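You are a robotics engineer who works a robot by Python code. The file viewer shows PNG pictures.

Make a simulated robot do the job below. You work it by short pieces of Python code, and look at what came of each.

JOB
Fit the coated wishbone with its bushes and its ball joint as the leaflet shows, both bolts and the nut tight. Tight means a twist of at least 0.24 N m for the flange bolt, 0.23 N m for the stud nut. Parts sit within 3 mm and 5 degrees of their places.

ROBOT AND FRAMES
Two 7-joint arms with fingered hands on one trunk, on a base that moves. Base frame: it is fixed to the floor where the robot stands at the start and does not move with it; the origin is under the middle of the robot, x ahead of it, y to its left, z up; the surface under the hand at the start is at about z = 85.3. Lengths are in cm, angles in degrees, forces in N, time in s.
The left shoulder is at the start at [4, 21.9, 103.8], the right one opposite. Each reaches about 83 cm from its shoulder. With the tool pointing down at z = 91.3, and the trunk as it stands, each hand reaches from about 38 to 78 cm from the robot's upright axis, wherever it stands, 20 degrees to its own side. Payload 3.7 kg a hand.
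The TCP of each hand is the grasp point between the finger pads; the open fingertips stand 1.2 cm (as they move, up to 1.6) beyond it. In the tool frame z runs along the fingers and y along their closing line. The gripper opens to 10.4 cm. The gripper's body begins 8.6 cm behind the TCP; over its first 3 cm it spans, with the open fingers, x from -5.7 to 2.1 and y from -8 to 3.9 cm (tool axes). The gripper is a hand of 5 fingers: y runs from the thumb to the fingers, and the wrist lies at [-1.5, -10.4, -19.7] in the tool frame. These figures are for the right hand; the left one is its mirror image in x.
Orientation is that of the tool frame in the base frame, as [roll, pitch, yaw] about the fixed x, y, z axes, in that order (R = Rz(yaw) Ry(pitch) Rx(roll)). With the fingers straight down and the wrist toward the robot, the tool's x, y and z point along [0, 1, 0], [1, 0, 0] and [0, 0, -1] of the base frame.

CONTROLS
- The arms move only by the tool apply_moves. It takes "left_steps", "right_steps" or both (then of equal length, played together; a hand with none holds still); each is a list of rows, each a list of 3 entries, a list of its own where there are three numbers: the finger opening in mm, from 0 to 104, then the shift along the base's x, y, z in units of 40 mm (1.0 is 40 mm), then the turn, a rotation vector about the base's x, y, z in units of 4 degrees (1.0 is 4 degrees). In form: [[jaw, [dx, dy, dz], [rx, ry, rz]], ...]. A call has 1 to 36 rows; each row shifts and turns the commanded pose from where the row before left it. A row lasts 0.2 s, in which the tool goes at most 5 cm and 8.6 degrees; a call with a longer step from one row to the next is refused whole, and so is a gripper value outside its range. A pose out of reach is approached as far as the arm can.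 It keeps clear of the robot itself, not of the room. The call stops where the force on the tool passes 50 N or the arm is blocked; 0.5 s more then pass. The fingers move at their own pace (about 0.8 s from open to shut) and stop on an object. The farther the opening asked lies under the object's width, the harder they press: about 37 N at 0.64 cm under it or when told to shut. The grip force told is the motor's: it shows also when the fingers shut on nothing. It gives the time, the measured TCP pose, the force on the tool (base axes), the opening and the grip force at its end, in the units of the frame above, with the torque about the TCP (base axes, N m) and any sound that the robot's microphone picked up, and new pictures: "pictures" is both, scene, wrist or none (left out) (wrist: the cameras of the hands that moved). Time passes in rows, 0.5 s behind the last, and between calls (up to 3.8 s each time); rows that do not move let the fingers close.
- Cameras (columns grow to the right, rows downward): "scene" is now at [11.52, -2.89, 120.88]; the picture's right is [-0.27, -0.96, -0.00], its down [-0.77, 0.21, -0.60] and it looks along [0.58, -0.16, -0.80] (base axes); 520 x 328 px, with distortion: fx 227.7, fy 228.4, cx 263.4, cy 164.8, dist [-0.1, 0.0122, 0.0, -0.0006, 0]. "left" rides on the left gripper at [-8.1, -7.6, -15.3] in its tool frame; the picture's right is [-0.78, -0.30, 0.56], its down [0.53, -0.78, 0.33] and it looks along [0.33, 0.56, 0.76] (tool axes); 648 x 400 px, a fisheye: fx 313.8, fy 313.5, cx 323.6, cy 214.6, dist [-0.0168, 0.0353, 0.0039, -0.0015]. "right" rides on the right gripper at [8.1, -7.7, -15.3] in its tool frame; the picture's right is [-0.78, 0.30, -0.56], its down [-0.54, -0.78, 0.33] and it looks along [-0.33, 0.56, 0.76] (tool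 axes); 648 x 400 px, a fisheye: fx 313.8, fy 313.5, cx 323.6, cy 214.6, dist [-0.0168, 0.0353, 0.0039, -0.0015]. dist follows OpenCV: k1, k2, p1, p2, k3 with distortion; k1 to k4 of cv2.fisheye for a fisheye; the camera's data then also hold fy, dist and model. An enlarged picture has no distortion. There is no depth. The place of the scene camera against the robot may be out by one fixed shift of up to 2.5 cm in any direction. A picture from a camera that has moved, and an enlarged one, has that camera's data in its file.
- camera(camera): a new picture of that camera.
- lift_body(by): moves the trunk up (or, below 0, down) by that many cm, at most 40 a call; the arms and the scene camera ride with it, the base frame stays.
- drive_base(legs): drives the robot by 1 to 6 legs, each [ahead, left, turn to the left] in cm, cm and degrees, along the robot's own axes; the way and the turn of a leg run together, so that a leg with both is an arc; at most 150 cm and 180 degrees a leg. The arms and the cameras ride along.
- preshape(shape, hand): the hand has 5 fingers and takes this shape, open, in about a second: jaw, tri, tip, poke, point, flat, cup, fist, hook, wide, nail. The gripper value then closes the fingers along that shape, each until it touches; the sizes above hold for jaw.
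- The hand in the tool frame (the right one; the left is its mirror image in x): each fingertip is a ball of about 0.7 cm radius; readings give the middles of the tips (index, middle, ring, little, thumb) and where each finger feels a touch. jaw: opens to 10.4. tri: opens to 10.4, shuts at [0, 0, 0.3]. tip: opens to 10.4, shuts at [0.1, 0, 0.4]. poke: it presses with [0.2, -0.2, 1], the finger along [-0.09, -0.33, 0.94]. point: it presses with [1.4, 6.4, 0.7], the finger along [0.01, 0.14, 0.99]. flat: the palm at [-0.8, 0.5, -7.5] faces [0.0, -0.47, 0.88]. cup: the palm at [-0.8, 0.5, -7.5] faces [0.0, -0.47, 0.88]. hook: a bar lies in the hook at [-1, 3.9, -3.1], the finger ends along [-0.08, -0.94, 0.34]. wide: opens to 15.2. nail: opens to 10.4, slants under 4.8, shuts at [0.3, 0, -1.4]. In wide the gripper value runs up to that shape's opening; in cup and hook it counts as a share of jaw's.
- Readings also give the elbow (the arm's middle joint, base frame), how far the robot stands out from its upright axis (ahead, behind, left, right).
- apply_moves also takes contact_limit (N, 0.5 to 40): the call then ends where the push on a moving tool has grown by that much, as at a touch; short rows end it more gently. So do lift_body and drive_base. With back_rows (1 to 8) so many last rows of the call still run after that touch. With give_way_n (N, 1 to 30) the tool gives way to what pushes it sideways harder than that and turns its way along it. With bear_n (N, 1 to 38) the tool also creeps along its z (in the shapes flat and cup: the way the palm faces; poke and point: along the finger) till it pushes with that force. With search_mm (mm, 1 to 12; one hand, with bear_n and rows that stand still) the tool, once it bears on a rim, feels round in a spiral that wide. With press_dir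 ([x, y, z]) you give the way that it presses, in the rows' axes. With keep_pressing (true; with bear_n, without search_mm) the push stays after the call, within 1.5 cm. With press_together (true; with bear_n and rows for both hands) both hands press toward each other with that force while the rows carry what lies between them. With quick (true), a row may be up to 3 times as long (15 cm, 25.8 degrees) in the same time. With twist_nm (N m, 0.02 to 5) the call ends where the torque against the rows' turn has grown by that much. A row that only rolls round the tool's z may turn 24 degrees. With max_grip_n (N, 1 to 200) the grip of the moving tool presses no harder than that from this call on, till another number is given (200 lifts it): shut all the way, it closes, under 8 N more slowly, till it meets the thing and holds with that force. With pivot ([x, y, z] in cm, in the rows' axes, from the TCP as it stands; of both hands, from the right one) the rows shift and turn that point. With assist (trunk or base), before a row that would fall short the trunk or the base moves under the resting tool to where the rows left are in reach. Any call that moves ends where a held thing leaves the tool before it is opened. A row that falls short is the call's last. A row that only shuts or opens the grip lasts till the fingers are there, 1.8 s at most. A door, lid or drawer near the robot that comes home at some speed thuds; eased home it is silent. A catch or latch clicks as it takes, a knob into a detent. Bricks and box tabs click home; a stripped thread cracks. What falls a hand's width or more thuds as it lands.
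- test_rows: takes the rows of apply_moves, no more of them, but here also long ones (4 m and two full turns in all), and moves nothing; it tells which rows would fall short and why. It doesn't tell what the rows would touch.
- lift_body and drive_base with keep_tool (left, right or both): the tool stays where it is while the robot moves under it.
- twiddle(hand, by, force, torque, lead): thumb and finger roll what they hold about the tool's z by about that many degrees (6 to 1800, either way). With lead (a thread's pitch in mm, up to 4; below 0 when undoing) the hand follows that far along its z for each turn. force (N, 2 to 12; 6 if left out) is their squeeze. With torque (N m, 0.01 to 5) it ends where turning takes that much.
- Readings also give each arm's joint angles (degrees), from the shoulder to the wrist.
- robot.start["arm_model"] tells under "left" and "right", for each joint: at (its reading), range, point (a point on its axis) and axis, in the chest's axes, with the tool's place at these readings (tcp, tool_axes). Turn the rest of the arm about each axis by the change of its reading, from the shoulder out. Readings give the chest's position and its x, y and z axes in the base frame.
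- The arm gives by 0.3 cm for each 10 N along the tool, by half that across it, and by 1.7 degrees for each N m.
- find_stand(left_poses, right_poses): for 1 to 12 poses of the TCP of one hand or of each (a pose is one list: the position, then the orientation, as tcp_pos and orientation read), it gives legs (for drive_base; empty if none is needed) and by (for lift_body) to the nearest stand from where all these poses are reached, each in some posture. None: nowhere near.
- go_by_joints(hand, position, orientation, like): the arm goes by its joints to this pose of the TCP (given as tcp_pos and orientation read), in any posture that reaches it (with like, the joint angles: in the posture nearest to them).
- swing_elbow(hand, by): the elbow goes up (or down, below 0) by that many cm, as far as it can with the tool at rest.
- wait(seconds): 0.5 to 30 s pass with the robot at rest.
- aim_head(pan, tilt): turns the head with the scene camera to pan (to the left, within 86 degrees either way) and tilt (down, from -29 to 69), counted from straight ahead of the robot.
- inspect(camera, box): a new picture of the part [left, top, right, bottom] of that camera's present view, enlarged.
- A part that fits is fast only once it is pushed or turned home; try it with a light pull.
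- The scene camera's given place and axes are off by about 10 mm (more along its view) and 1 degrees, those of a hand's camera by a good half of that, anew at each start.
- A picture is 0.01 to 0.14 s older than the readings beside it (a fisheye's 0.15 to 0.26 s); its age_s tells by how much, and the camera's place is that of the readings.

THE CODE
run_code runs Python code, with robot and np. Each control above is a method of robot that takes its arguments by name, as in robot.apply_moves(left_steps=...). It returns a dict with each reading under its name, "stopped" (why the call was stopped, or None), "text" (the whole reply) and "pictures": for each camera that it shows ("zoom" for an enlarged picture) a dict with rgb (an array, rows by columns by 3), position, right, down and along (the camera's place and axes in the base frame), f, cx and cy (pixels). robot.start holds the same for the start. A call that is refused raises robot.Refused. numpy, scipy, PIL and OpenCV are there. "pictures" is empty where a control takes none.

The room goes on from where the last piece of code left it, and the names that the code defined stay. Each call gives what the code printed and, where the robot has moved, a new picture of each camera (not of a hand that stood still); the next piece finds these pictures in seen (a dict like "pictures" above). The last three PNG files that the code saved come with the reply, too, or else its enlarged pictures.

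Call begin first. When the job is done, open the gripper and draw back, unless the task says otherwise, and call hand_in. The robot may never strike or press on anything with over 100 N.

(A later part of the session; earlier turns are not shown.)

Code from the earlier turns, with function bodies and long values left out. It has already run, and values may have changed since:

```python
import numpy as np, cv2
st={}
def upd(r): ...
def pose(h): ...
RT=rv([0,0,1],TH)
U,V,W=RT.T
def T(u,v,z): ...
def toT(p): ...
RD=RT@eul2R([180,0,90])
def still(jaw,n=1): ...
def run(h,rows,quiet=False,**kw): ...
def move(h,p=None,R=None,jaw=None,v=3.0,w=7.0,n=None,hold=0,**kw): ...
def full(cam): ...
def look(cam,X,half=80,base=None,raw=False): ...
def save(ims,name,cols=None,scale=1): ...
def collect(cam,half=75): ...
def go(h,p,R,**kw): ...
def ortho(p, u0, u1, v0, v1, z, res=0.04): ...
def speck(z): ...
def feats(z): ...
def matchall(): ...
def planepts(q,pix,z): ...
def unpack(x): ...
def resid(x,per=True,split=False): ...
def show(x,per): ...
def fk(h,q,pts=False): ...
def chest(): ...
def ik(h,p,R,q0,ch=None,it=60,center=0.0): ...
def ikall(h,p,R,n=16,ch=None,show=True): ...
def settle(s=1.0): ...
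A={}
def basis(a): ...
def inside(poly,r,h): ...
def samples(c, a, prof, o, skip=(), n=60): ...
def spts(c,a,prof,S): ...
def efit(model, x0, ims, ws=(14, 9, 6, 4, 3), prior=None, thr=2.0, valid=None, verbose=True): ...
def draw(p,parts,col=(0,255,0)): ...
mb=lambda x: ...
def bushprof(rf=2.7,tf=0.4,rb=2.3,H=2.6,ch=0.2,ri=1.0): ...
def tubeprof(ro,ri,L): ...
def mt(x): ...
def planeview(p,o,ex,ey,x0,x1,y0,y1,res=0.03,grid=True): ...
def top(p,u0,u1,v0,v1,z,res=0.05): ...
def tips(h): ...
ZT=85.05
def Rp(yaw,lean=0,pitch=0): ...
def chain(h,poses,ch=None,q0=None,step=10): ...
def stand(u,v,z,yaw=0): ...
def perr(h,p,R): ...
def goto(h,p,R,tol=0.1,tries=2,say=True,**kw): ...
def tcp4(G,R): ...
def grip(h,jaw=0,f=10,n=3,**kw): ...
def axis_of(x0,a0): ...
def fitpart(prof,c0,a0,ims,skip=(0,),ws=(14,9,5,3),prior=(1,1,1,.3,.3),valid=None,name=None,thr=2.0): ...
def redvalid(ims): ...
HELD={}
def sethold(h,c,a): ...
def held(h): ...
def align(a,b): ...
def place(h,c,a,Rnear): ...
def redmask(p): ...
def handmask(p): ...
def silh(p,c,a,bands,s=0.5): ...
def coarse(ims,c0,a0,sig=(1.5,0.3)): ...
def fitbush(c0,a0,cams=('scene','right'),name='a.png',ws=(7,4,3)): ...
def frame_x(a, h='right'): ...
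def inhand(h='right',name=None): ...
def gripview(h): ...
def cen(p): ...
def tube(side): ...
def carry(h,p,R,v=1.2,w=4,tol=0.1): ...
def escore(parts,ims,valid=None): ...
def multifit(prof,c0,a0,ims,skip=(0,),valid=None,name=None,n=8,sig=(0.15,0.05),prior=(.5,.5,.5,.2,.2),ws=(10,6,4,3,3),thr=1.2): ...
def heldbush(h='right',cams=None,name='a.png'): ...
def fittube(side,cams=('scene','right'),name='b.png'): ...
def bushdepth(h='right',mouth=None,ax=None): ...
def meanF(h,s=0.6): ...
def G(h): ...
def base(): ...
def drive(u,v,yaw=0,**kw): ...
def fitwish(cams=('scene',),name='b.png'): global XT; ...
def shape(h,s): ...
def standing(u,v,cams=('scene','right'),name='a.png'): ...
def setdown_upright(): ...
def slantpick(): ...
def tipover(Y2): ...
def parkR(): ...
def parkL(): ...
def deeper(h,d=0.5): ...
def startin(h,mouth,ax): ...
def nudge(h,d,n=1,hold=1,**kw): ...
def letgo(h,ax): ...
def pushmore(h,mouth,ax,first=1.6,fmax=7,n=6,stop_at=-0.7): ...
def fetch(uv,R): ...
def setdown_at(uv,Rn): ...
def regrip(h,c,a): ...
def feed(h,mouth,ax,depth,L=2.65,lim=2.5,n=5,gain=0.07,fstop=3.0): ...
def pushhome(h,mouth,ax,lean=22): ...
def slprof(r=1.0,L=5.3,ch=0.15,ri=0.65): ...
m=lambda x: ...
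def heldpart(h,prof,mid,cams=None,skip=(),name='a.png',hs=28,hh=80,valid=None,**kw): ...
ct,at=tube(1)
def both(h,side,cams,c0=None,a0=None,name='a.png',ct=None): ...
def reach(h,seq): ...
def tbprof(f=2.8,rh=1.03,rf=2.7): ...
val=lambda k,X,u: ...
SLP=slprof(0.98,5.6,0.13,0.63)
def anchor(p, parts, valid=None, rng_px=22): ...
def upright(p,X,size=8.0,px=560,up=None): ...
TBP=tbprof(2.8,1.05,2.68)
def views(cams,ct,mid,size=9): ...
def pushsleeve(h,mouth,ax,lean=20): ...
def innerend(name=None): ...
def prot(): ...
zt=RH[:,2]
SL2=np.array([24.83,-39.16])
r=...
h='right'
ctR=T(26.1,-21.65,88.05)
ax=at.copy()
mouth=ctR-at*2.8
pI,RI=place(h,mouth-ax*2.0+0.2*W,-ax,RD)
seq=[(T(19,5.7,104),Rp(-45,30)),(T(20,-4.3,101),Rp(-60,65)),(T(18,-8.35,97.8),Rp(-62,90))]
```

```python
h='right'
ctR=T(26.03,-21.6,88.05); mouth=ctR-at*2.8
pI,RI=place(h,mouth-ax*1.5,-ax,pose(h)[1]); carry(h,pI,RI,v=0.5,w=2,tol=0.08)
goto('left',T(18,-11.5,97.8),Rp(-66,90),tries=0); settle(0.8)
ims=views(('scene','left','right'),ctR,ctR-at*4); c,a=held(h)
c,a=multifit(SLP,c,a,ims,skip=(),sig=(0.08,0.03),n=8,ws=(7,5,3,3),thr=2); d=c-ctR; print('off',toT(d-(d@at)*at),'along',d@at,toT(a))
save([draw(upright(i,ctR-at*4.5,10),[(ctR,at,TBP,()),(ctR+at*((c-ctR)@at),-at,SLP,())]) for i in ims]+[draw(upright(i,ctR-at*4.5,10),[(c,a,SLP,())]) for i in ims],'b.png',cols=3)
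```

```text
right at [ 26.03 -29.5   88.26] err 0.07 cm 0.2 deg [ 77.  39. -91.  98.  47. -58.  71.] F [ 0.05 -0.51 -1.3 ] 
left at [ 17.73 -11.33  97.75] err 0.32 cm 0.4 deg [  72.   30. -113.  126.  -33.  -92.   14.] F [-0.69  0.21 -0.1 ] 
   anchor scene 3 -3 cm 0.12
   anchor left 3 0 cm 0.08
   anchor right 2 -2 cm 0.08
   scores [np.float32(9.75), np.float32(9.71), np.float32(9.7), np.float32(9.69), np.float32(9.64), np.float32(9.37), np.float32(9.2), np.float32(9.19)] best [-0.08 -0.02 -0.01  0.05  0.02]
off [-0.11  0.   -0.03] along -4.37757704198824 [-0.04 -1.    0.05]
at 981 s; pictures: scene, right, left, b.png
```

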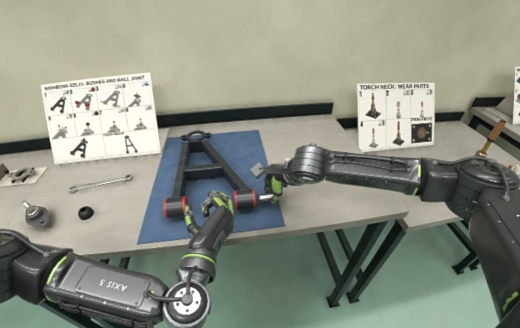

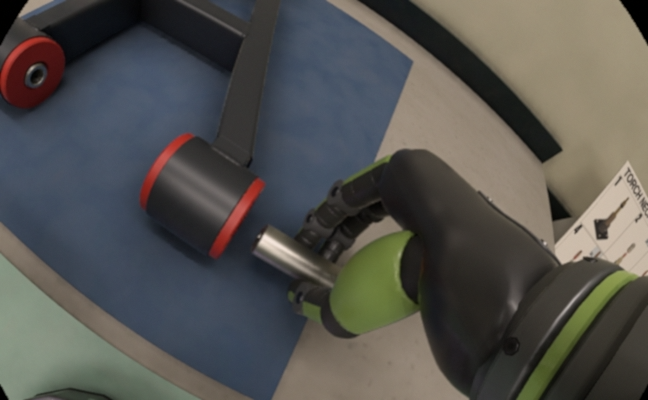

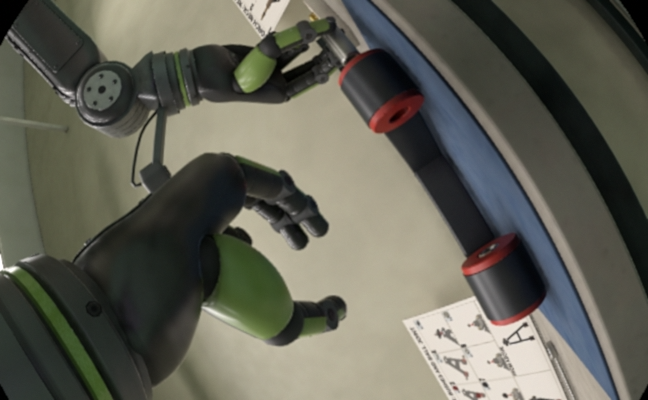

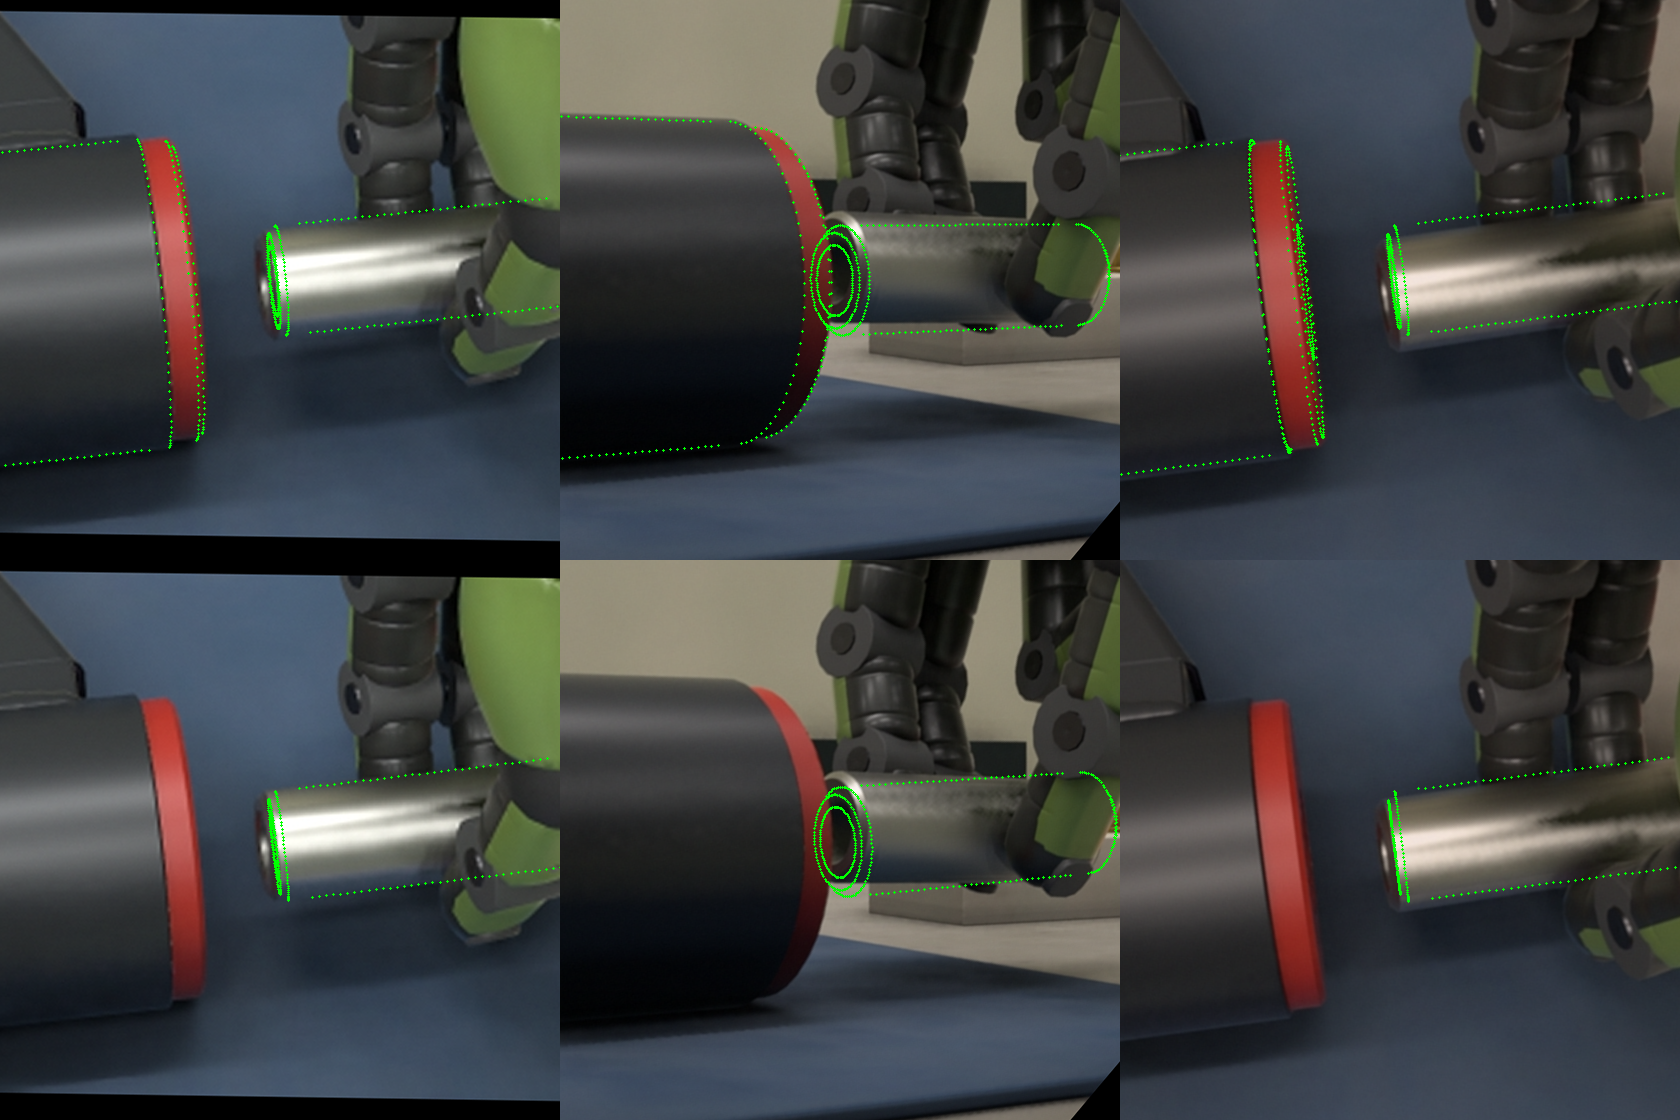

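```python
h='right'
sethold(h,ctR-at*4.2-0.27*U+0.19*W,-at); print(HELD[h])
pI,RI=place(h,mouth-ax*0.5,-ax,pose(h)[1]); carry(h,pI,RI,v=0.4,w=2,tol=0.07); settle(0.6)
ims=views(('scene','left','right'),ctR,ctR-at*4); c,a=held(h)
save([draw(upright(i,ctR-at*4.0,9),[(ctR,at,TBP,()),(ctR+at*((c-ctR)@at),-at,SLP,())]) for i in ims],'b.png')
```

```text
(array([ 3.67, -0.1 ,  0.59]), array([-0.99, -0.08, -0.15]))
right at [ 26.18 -28.64  87.99] err 0.17 cm 0.0 deg [ 77.  37. -91.  97.  47. -58.  71.] F [ 0.67  0.2  -0.6 ] 
   anchor scene 3 -2 cm 0.10
   anchor left 3 0 cm 0.08
   anchor right 5 2 cm 0.16
at 984 s; pictures: scene, right, b.png
```

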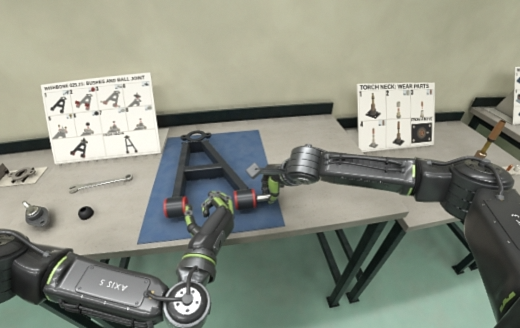

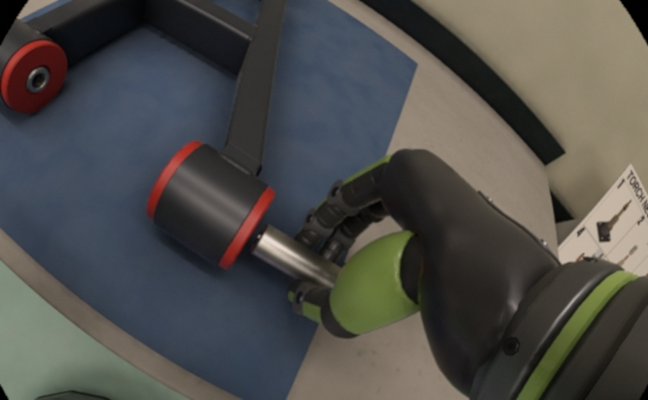

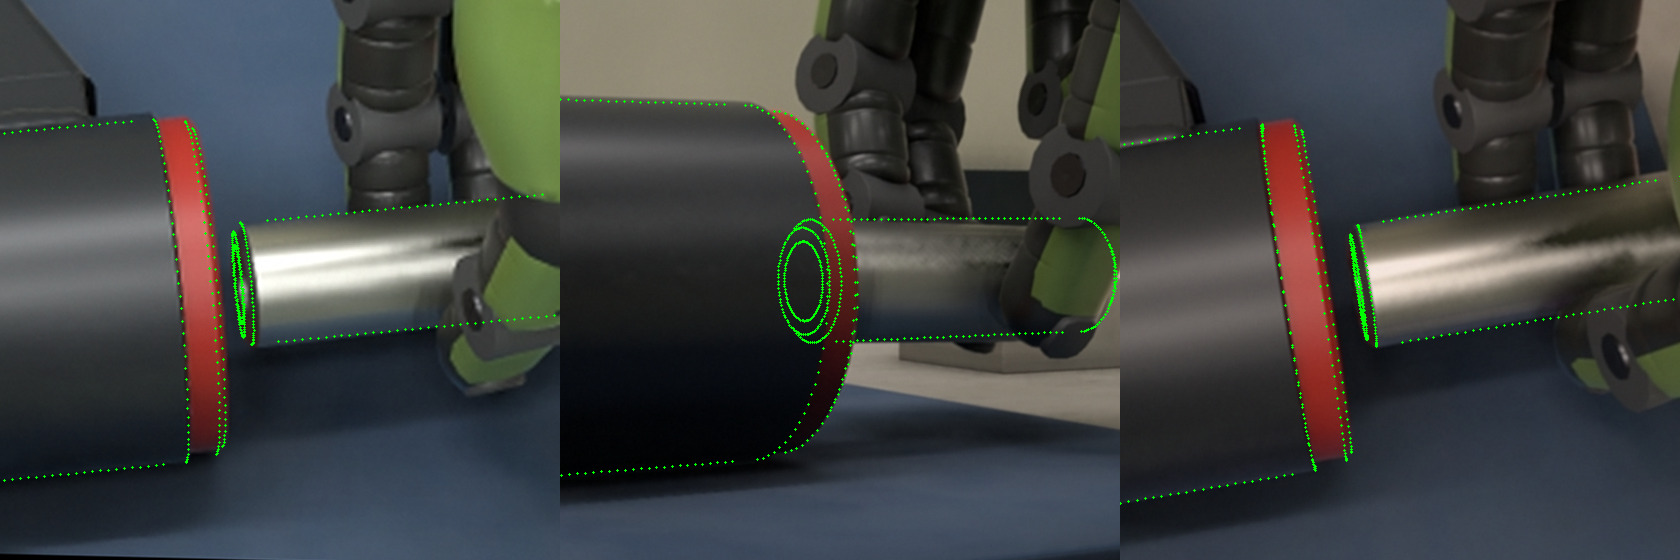

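```python
h='right'
feed(h,mouth,ax,1.0,L=0,lim=2.0,gain=0.04,n=3)
c,a=held(h); print((c-mouth)@ax)
if (c-mouth)@ax>0.8: feed(h,mouth,ax,1.9,L=0,lim=2.0,gain=0.04,n=3)
save([upright(look(cm,mouth,hh),mouth-at,9) for cm,hh in(('scene',28),('left',60),('right',100))],'a.png')
```

```text
depth 0.38 off [-0.1   0.   -0.03] F [ 0.85 -0.49 -0.9 ] open 1.48 stop []
   depth 0.39 off [-0.11  0.   -0.01] F [ 0.09 -1.16 -0.99] open 1.49 stop []
   depth 1.00 off [ 0.03 -0.    0.  ] F [ 0.42  0.13 -0.69] open 1.48  []
1.003455735482418
   depth 1.86 off [ 0.11 -0.   -0.07] F [ 0.69 -0.42 -0.42] open 1.48  []
at 994 s; pictures: scene, right, a.png
```

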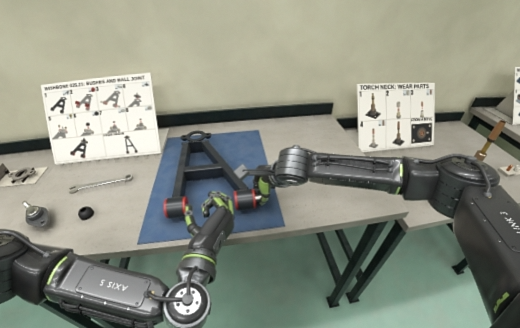

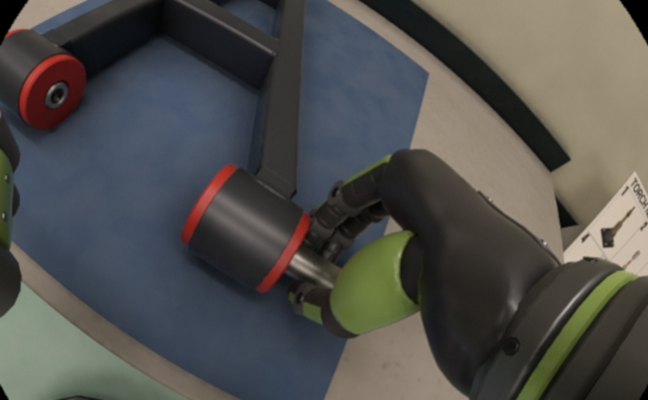

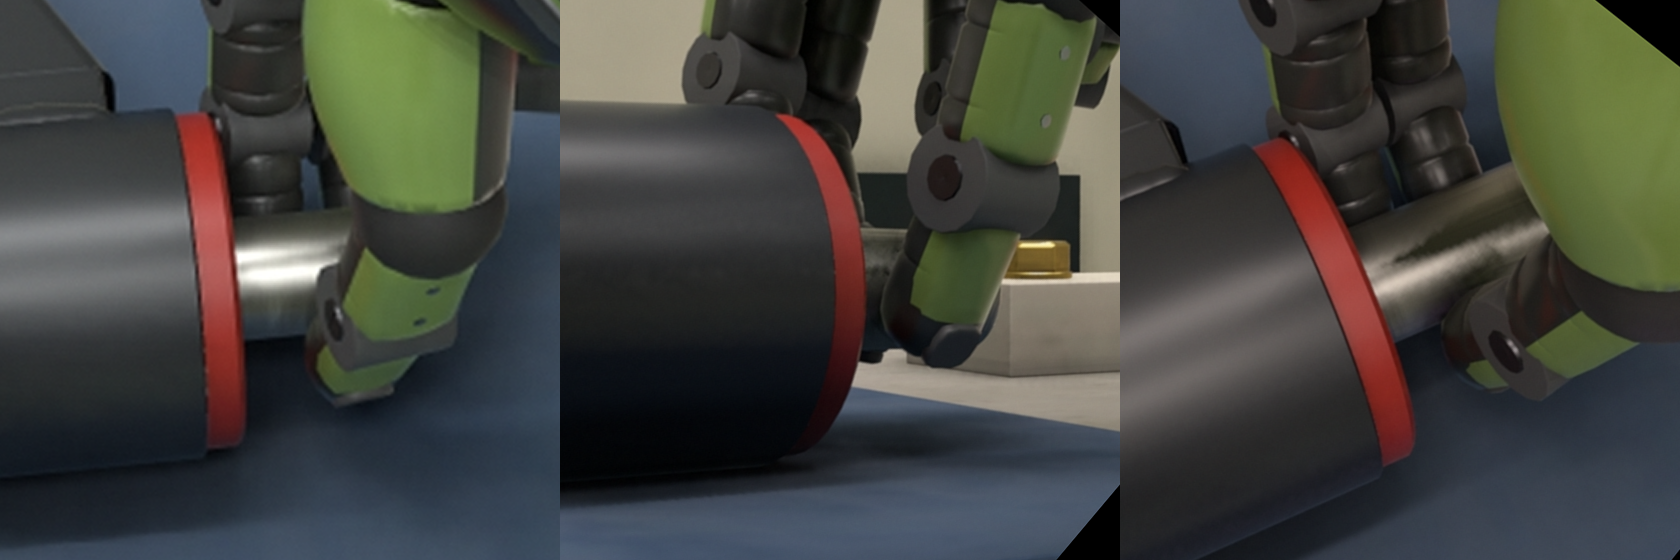

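```python
h='right'
feed(h,mouth,ax,2.1,L=0,lim=2.0,gain=0.04,n=1)
c,a=held(h); dep=(c-mouth)@ax; print(dep)
if dep>1.8:
    run(h,still(24,2)+still(34,2),quiet=True); settle(0.5)
    nudge(h,-ax*5.4,n=6,hold=1); settle(0.5)
save([upright(look(cm,mouth,hh),mouth-at,11) for cm,hh in(('scene',32),('left',70),('right',110))],'a.png')
```

```text
depth 1.91 off [ 0.16 -0.   -0.07] F [-0.18 -1.05  0.19] open 1.35 stop []
1.906705793783481
right t 999.4 T [ 26.21 -31.45  88.03] F [ 0.33 -0.74 -0.3 ] M [-0.    0.01  0.02] open 3.43 grip 0.0 z [-0.    0.15 -0.99] y [1.   0.06 0.01] stop None
   > right joints allow a turn about the tool's z of: [140.0, -30.0]
at 1000 s; pictures: scene, right, a.png
```

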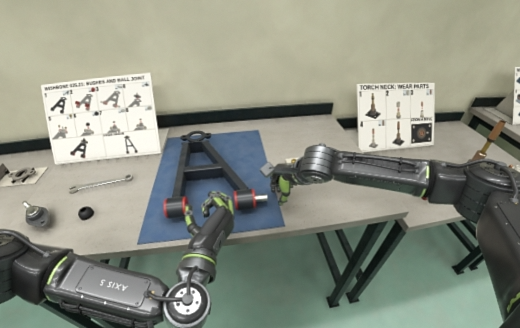

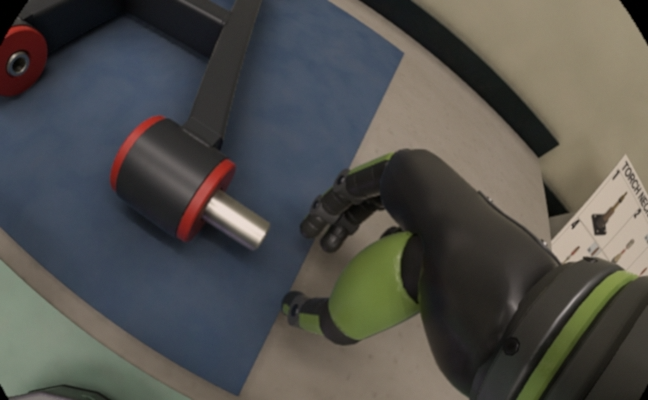

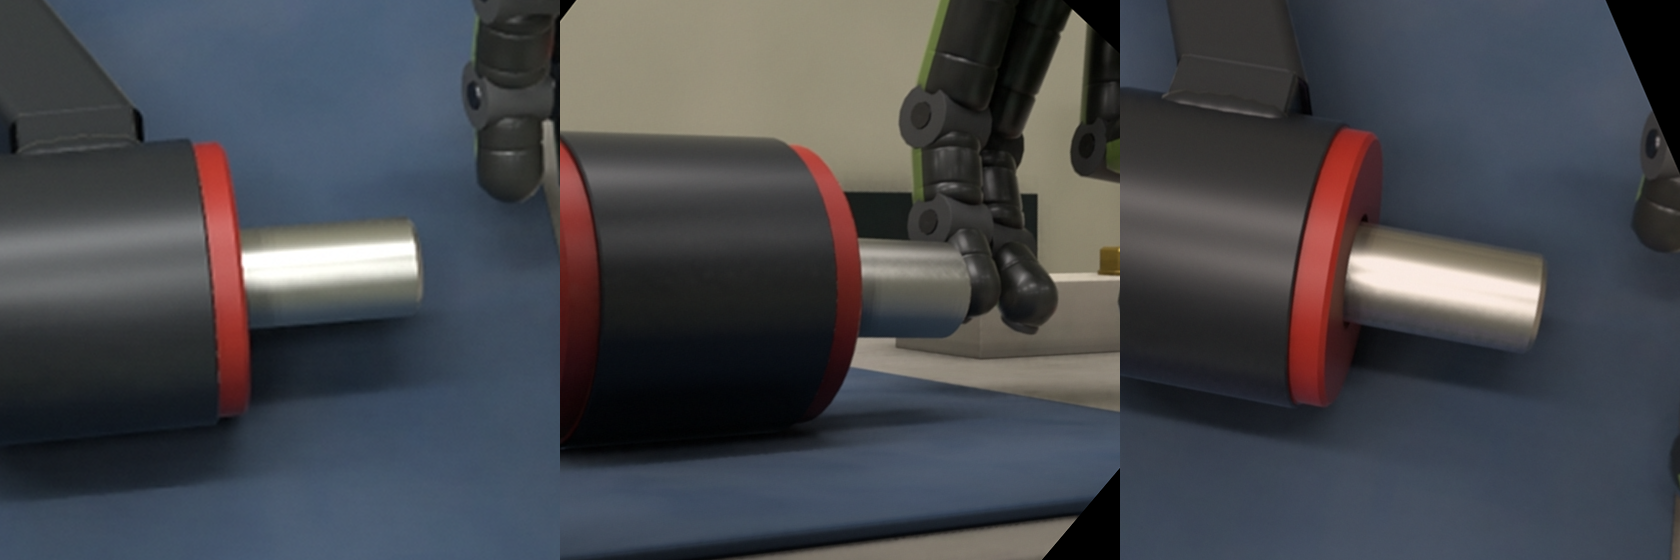

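```python
h='right'
Rpu=Rp(-1,20)
goto(h,tcp4(mouth-ax*6.5+3*W,Rpu),Rpu,v=1.5,tries=0,say=False); shape(h,'tip'); run(h,still(7,3),quiet=True)
goto(h,tcp4(mouth-ax*5.2-0.1*W,Rpu),Rpu,v=1,tol=0.08); print((tips(h)[[0,4]]-mouth)@RT)
for k in range(14):
    g=(G(h)-mouth)@ax; d=min(1.5,max(0.14,-1.0-g))
    r=nudge(h,ax*d+(0.04*W if d>1 else 0),n=max(2,int(d/0.16)),hold=1,contact_limit=3.5,quiet=True); s=r['stopped']; heard=[l for l in r['text'].split('\n') if 'heard' in l]
    F,r=meanF(h); heard+=[l for l in r['text'].split('\n') if 'heard' in l]; g=(G(h)-mouth)@ax; print('G',toT(G(h)-mouth),'F',toT(F),s and s[:20],heard)
    if heard or F@ax<-3 or g>-0.45 or (g>-0.8 and F@ax<-1.0): break
save([upright(look(cm,ctR,hh),ctR,9) for cm,hh in(('scene',28),('left',60),('right',110))],'a.png')
```

```text
right at [ 25.95 -29.72  88.23] err 0.07 cm 0.4 deg [ 73.  43. -88.  99.  49. -50.  76.] F [ 0.15 -0.16  0.9 ] 
[[ 1.04 -5.16 -0.19]
 [-1.21 -5.21 -0.02]]
G [ 0.1  -3.67 -0.13] F [-0.21 -0.26  0.11] None []
G [-0.07 -2.17 -0.11] F [ 0.26 -0.29  0.03] None []
G [-0.18 -0.94  0.01] F [ 0.09 -0.25 -0.37] None []
G [-0.07 -0.85 -0.09] F [-0.16 -0.82  0.32] None []
G [-0.11 -0.88 -0.1 ] F [-0.12 -0.61  0.32] None []
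G [ 0.1  -0.6  -0.11] F [-0.55 -1.6   0.5 ] None []
at 1020 s; pictures: scene, right, a.png
```

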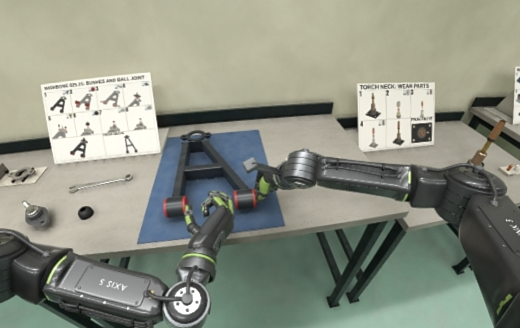

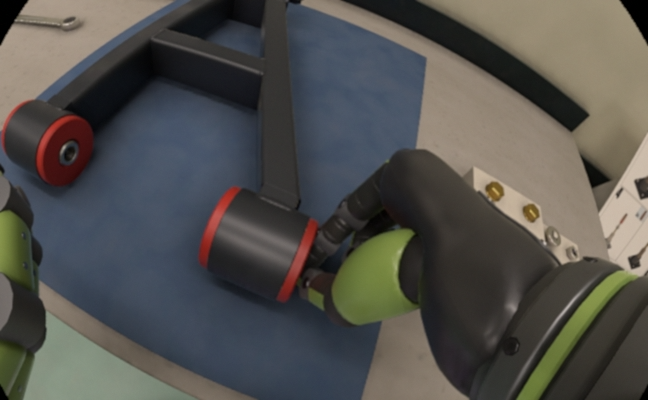

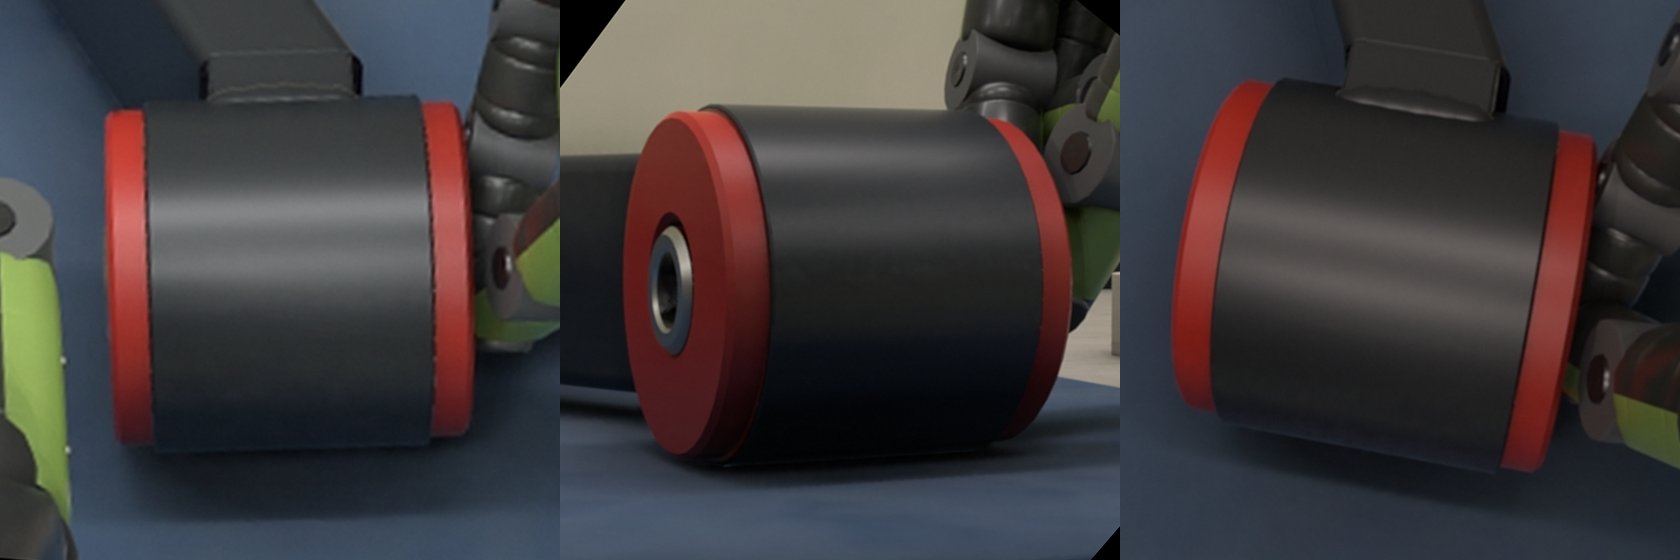

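```python
h='right'
r=nudge(h,-ax*2,n=4,hold=1,quiet=True); print(r['stopped'])
goto(h,T(26,-36,93),Rp(0,10),jaw=30,tries=0); settle(0.7)
save([upright(look(cm,ctR,hh),ctR,9) for cm,hh in(('scene',28),('left',60),('right',80))],'a.png')
upd(robot.aim_head(pan=22,tilt=25)); settle(0.6)
bs=full('scene'); L=look('scene',T(58,30,97),75,bs); save([L],'b.png',scale=2)
```

```text
stopped in row 3 (right hand): the held thing left the tool; the commanded pose is now the measured one
right at [ 25.73 -36.06  92.94] err 0.29 cm 0.1 deg [ 82.  49. -88. 102.  56. -58.  65.] F [-0.62 -0.71  0.4 ]
at 1025 s; pictures: scene, right, a.png, b.png
```

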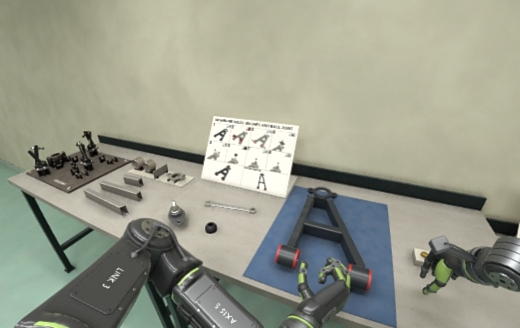

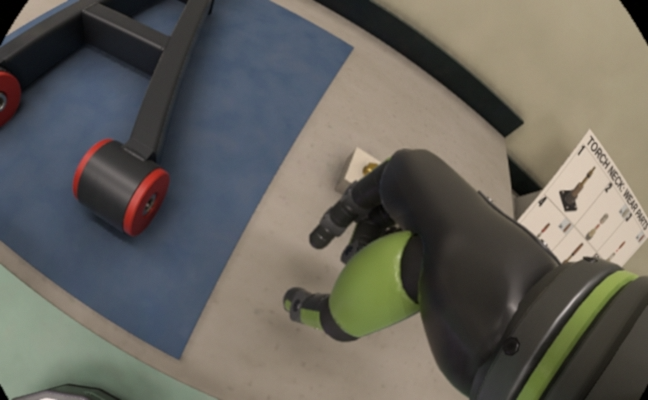

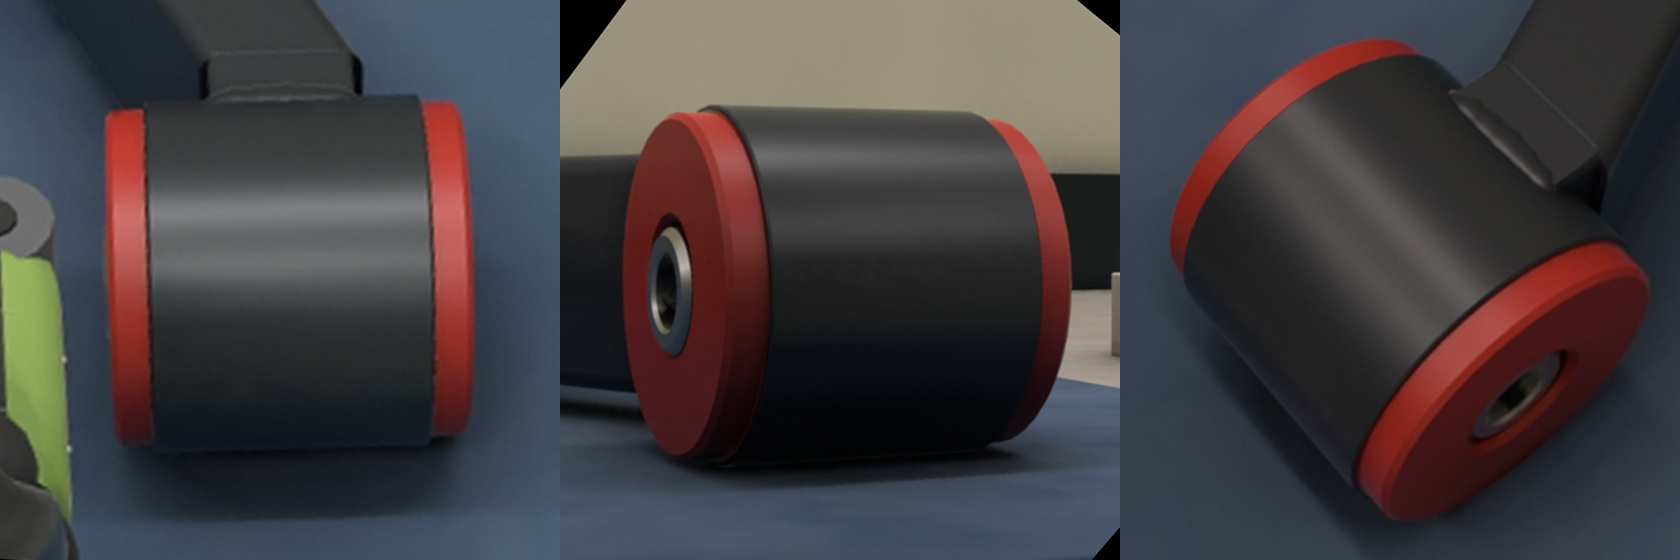

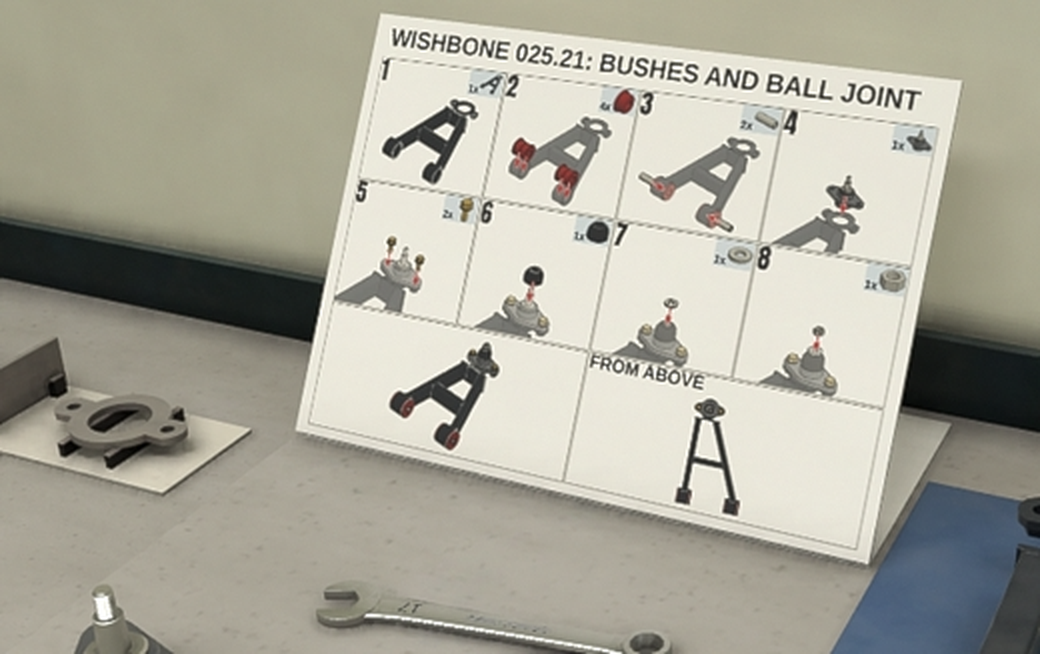

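```python
def endview(cam,ct,sgn,hh=30):
    m=ct+sgn*at*2.8; b=full(cam); d=np.linalg.norm(m-b['position'])
    z=look(cam,m,int(max(24,b['f']*4/d)),b)
    val=lambda k,X,u: ((X-ct)@at*sgn>2.1)
    z=anchor(z,[(ct,at,TBP,())],val,rng_px=25)
    ex=U*sgn*-1
    return planeview(z,m,np.cross(W,at)*sgn,-W,-3.1,3.1,-3.1,3.1,res=0.012,grid=False),z
ims=[]
for cam,sgn in(('left',1),('right',-1)):
    im,z=endview(cam,ctR,sgn); c=int(3.1/0.012)
    for r_ in (0.63,0.85,1.2,2.58): cv2.circle(im,(c,c),int(r_/0.012),(0,255,0),1)
    d=z['position']-(ctR+sgn*at*2.8); print(cam,toT(d/abs(d@at)))
    ims.append(im)
save(ims,'a.png')
```

```text
anchor left 6 0 cm 0.10
left [-3.19  1.05  0.15]
   anchor right 10 -3 cm 0.20
right [-1.13 -0.98  3.03]
at 1025 s; pictures: a.png
```

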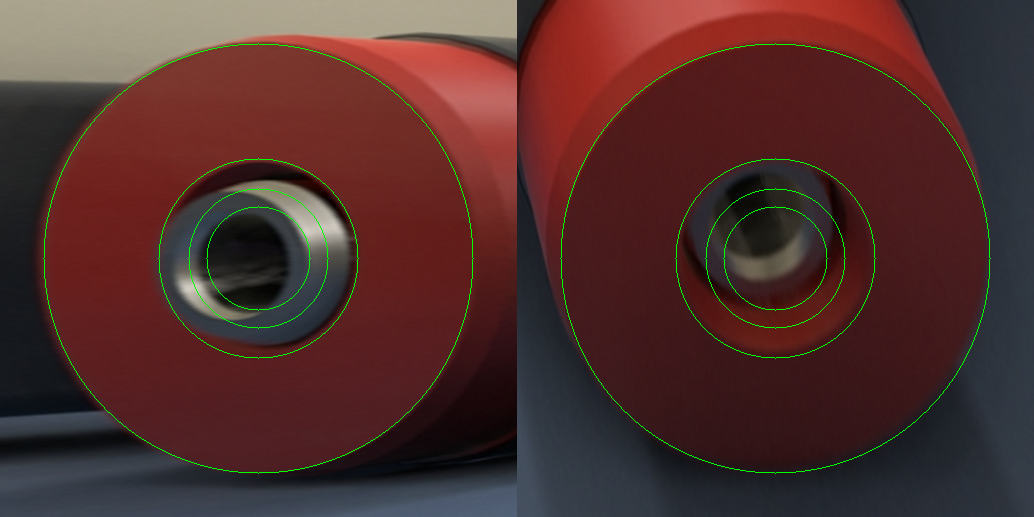

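```python
h='left'
upd(robot.aim_head(pan=-8,tilt=38))
goto('right',T(24,-42,100),Rp(0,0),jaw=30,tries=0)
seq=[(T(20,-6,101),Rp(-60,65)),(T(24,-6,100),Rp(-30,20)),(T(26,-14,96),Rp(-1,-20))]
if reach(h,seq):
    for p,R in seq[:2]: goto(h,p,R,tries=0,jaw=40)
    shape(h,'tip'); goto(h,*seq[2],tries=0,jaw=8)
    mouthI=ctR+at*2.8; Rpu=Rp(-1,-20)
    goto(h,tcp4(mouthI+at*1.5,Rpu),Rpu,v=1,tol=0.08); settle(0.6); print((tips(h)[[0,4]]-mouthI)@RT)
    def outer():
        im,z=endview('right',ctR,-1); c=int(3.1/0.012)
        for r_ in (0.63,0.85,1.2,2.58): cv2.circle(im,(c,c),int(r_/0.012),(0,255,0),1)
        return im
    save([upright(look(cm,ctR,hh),ctR,10) for cm,hh in(('scene',30),('left',110))]+[outer()],'a.png')
```

```text
right at [ 24.28 -41.83  99.94] err 0.33 cm 0.2 deg [ 91.  54. -87. 106.  61. -71.  56.] F [ 0.32  0.31 -0.8 ] 
every row is in reach
left fingertips at the last pose, as now bent (base frame): [[23.1, -22.7, 95.8], [23.6, -21.1, 95.2], [21.5, -16.7, 100.3], [21.7, -15.4, 100.5], [18.1, -20.2, 95.6]]
left at [ 19.98  -6.02 101.06] err 0.07 cm 0.0 deg [ 80.  43. -96. 133.   5. -81.  17.] F [-1.09  0.82  0.2 ] 
left at [24.05 -5.97 99.79] err 0.22 cm 0.4 deg [ 81.  37. -75. 108.  49. -83.  32.] F [-0.57 -0.18 -0.6 ] 
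left at [ 26.09 -13.92  95.99] err 0.12 cm 0.3 deg [ 67.  32. -65.  99.  48. -71.  68.] F [-0.12  0.07  0.  ] 
left at [ 26.08 -17.25  88.28] err 0.12 cm 0.4 deg [ 60.  26. -69.  94.  38. -65.  71.] F [-0.31  0.32 -0.2 ] 
[[ 1.01  1.33 -0.13]
 [-1.12  1.44 -0.08]]
   anchor right 11 -4 cm 0.29
at 1040 s; pictures: scene, right, left, a.png
```

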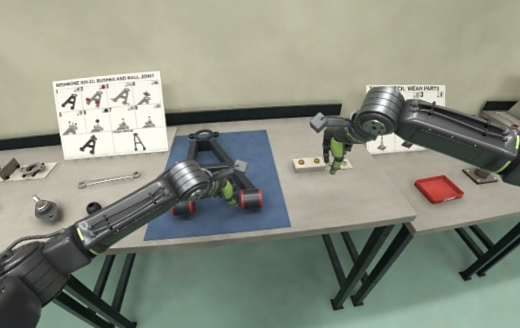

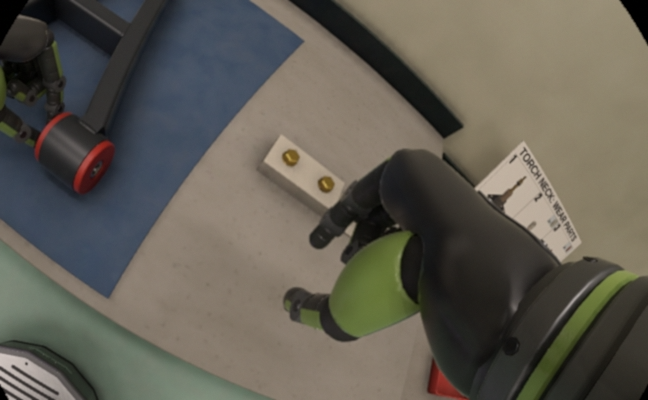

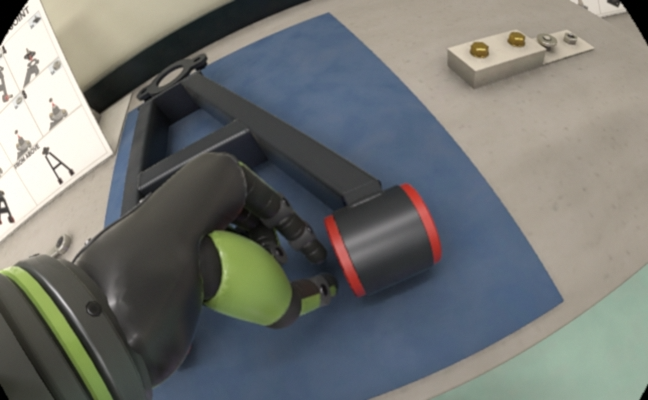

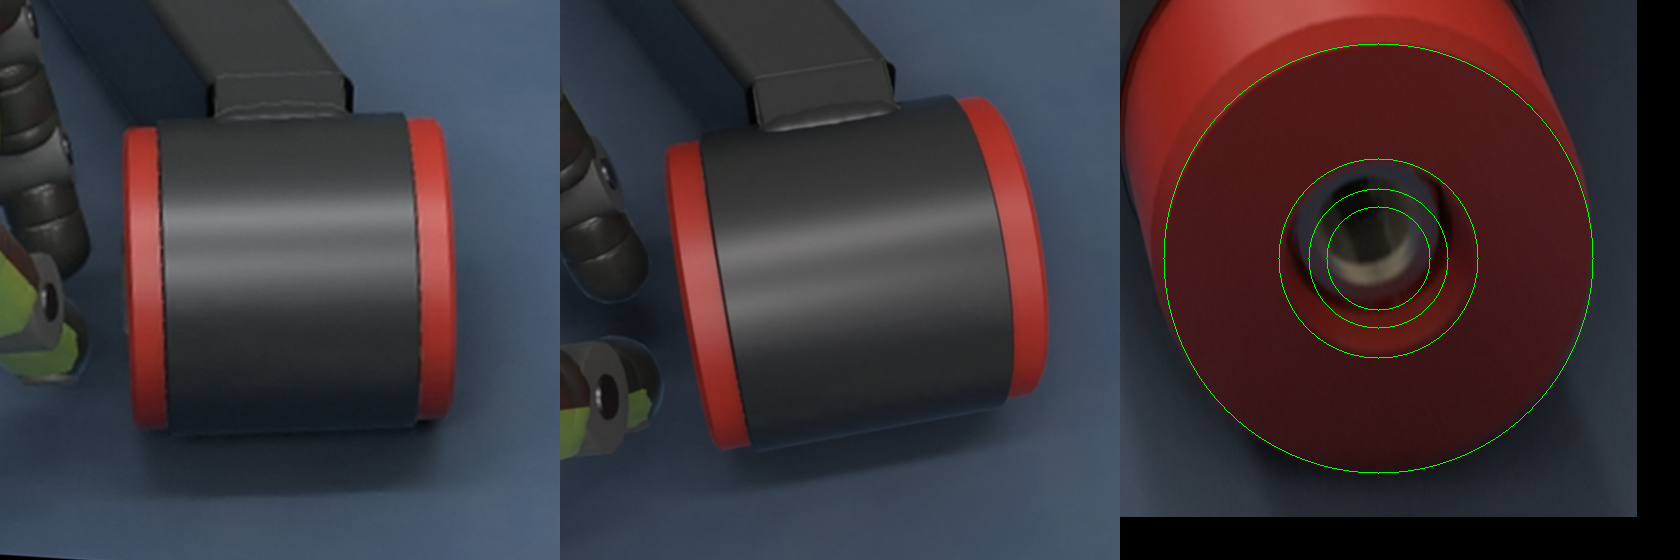

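```python
h='left'
nudge(h,0.08*W+0.05*U-0.5*at,n=3,quiet=True)
ims=[]
for k in range(4):
    r=nudge(h,-at*0.11,n=2,hold=1,contact_limit=3,quiet=True)
    F,r=meanF(h); print('G',toT(G(h)-mouthI),'F',toT(F),r.get('left_touch'))
    ims.append(outer()[130:390,130:390])
    if F@at>0.7: break
save(ims,'a.png')
```

```text
G [ 0.1   0.88 -0.03] F [ 0.09  0.07 -0.17] None
   anchor right 11 -4 cm 0.29
G [0.17 0.87 0.14] F [0.17 0.09 0.29] None
   anchor right 11 -5 cm 0.30
G [0.01 0.7  0.02] F [-0.48  0.77  0.58] [[-0.8, 1.27, 0.71], None, None, None, None]
   anchor right 11 -5 cm 0.30
at 1046 s; pictures: scene, left, a.png
```

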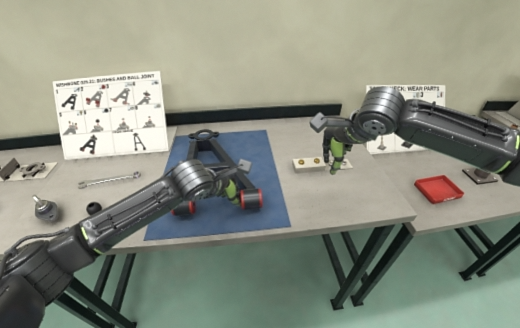

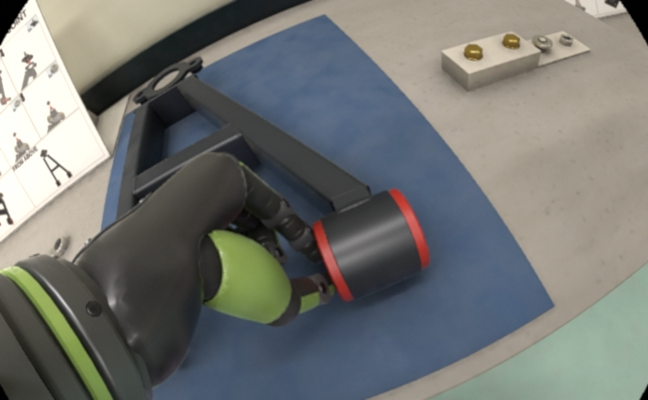

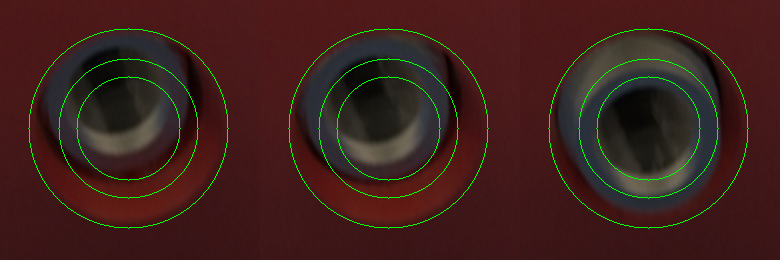

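```python
h='left'
r=nudge(h,at*1.5,n=3,hold=1,quiet=True); print(r['stopped'])
goto(h,T(26,-15,97),Rp(-1,-15),jaw=30,tries=0)
goto(h,T(28,0,104),RD,jaw=40,tries=0)
goto('right',T(24,-42,106),RD,tries=0)
print(st['stands out'],st['trunk travel left (down, up)'],st['chest position'])
save([A['l_bj1'],A['l_bj2'],A['s_bj'],A['l_boot']],'a.png',cols=2)
```

```text
None
left at [ 25.95 -15.08  96.77] err 0.25 cm 0.6 deg [ 70.  28. -67.  98.  46. -77.  69.] F [0.09 1.07 0.4 ] 
left at [ 28.21  -0.13 104.23] err 0.34 cm 0.5 deg [ 80.  40. -64.  96.  55. -86.  49.] F [0.52 0.37 0.2 ] 
right at [ 24.07 -41.66 106.06] err 0.35 cm 0.4 deg [ 96.  54. -83. 105.  68. -78.  52.] F [ 0.34 -0.42  0.7 ] 
[63.1, 33.4, 48.5, 53.3] [-41.2, 5.9] [-33.7, -8.98, 117.58]
at 1051 s; pictures: scene, right, left, a.png
```

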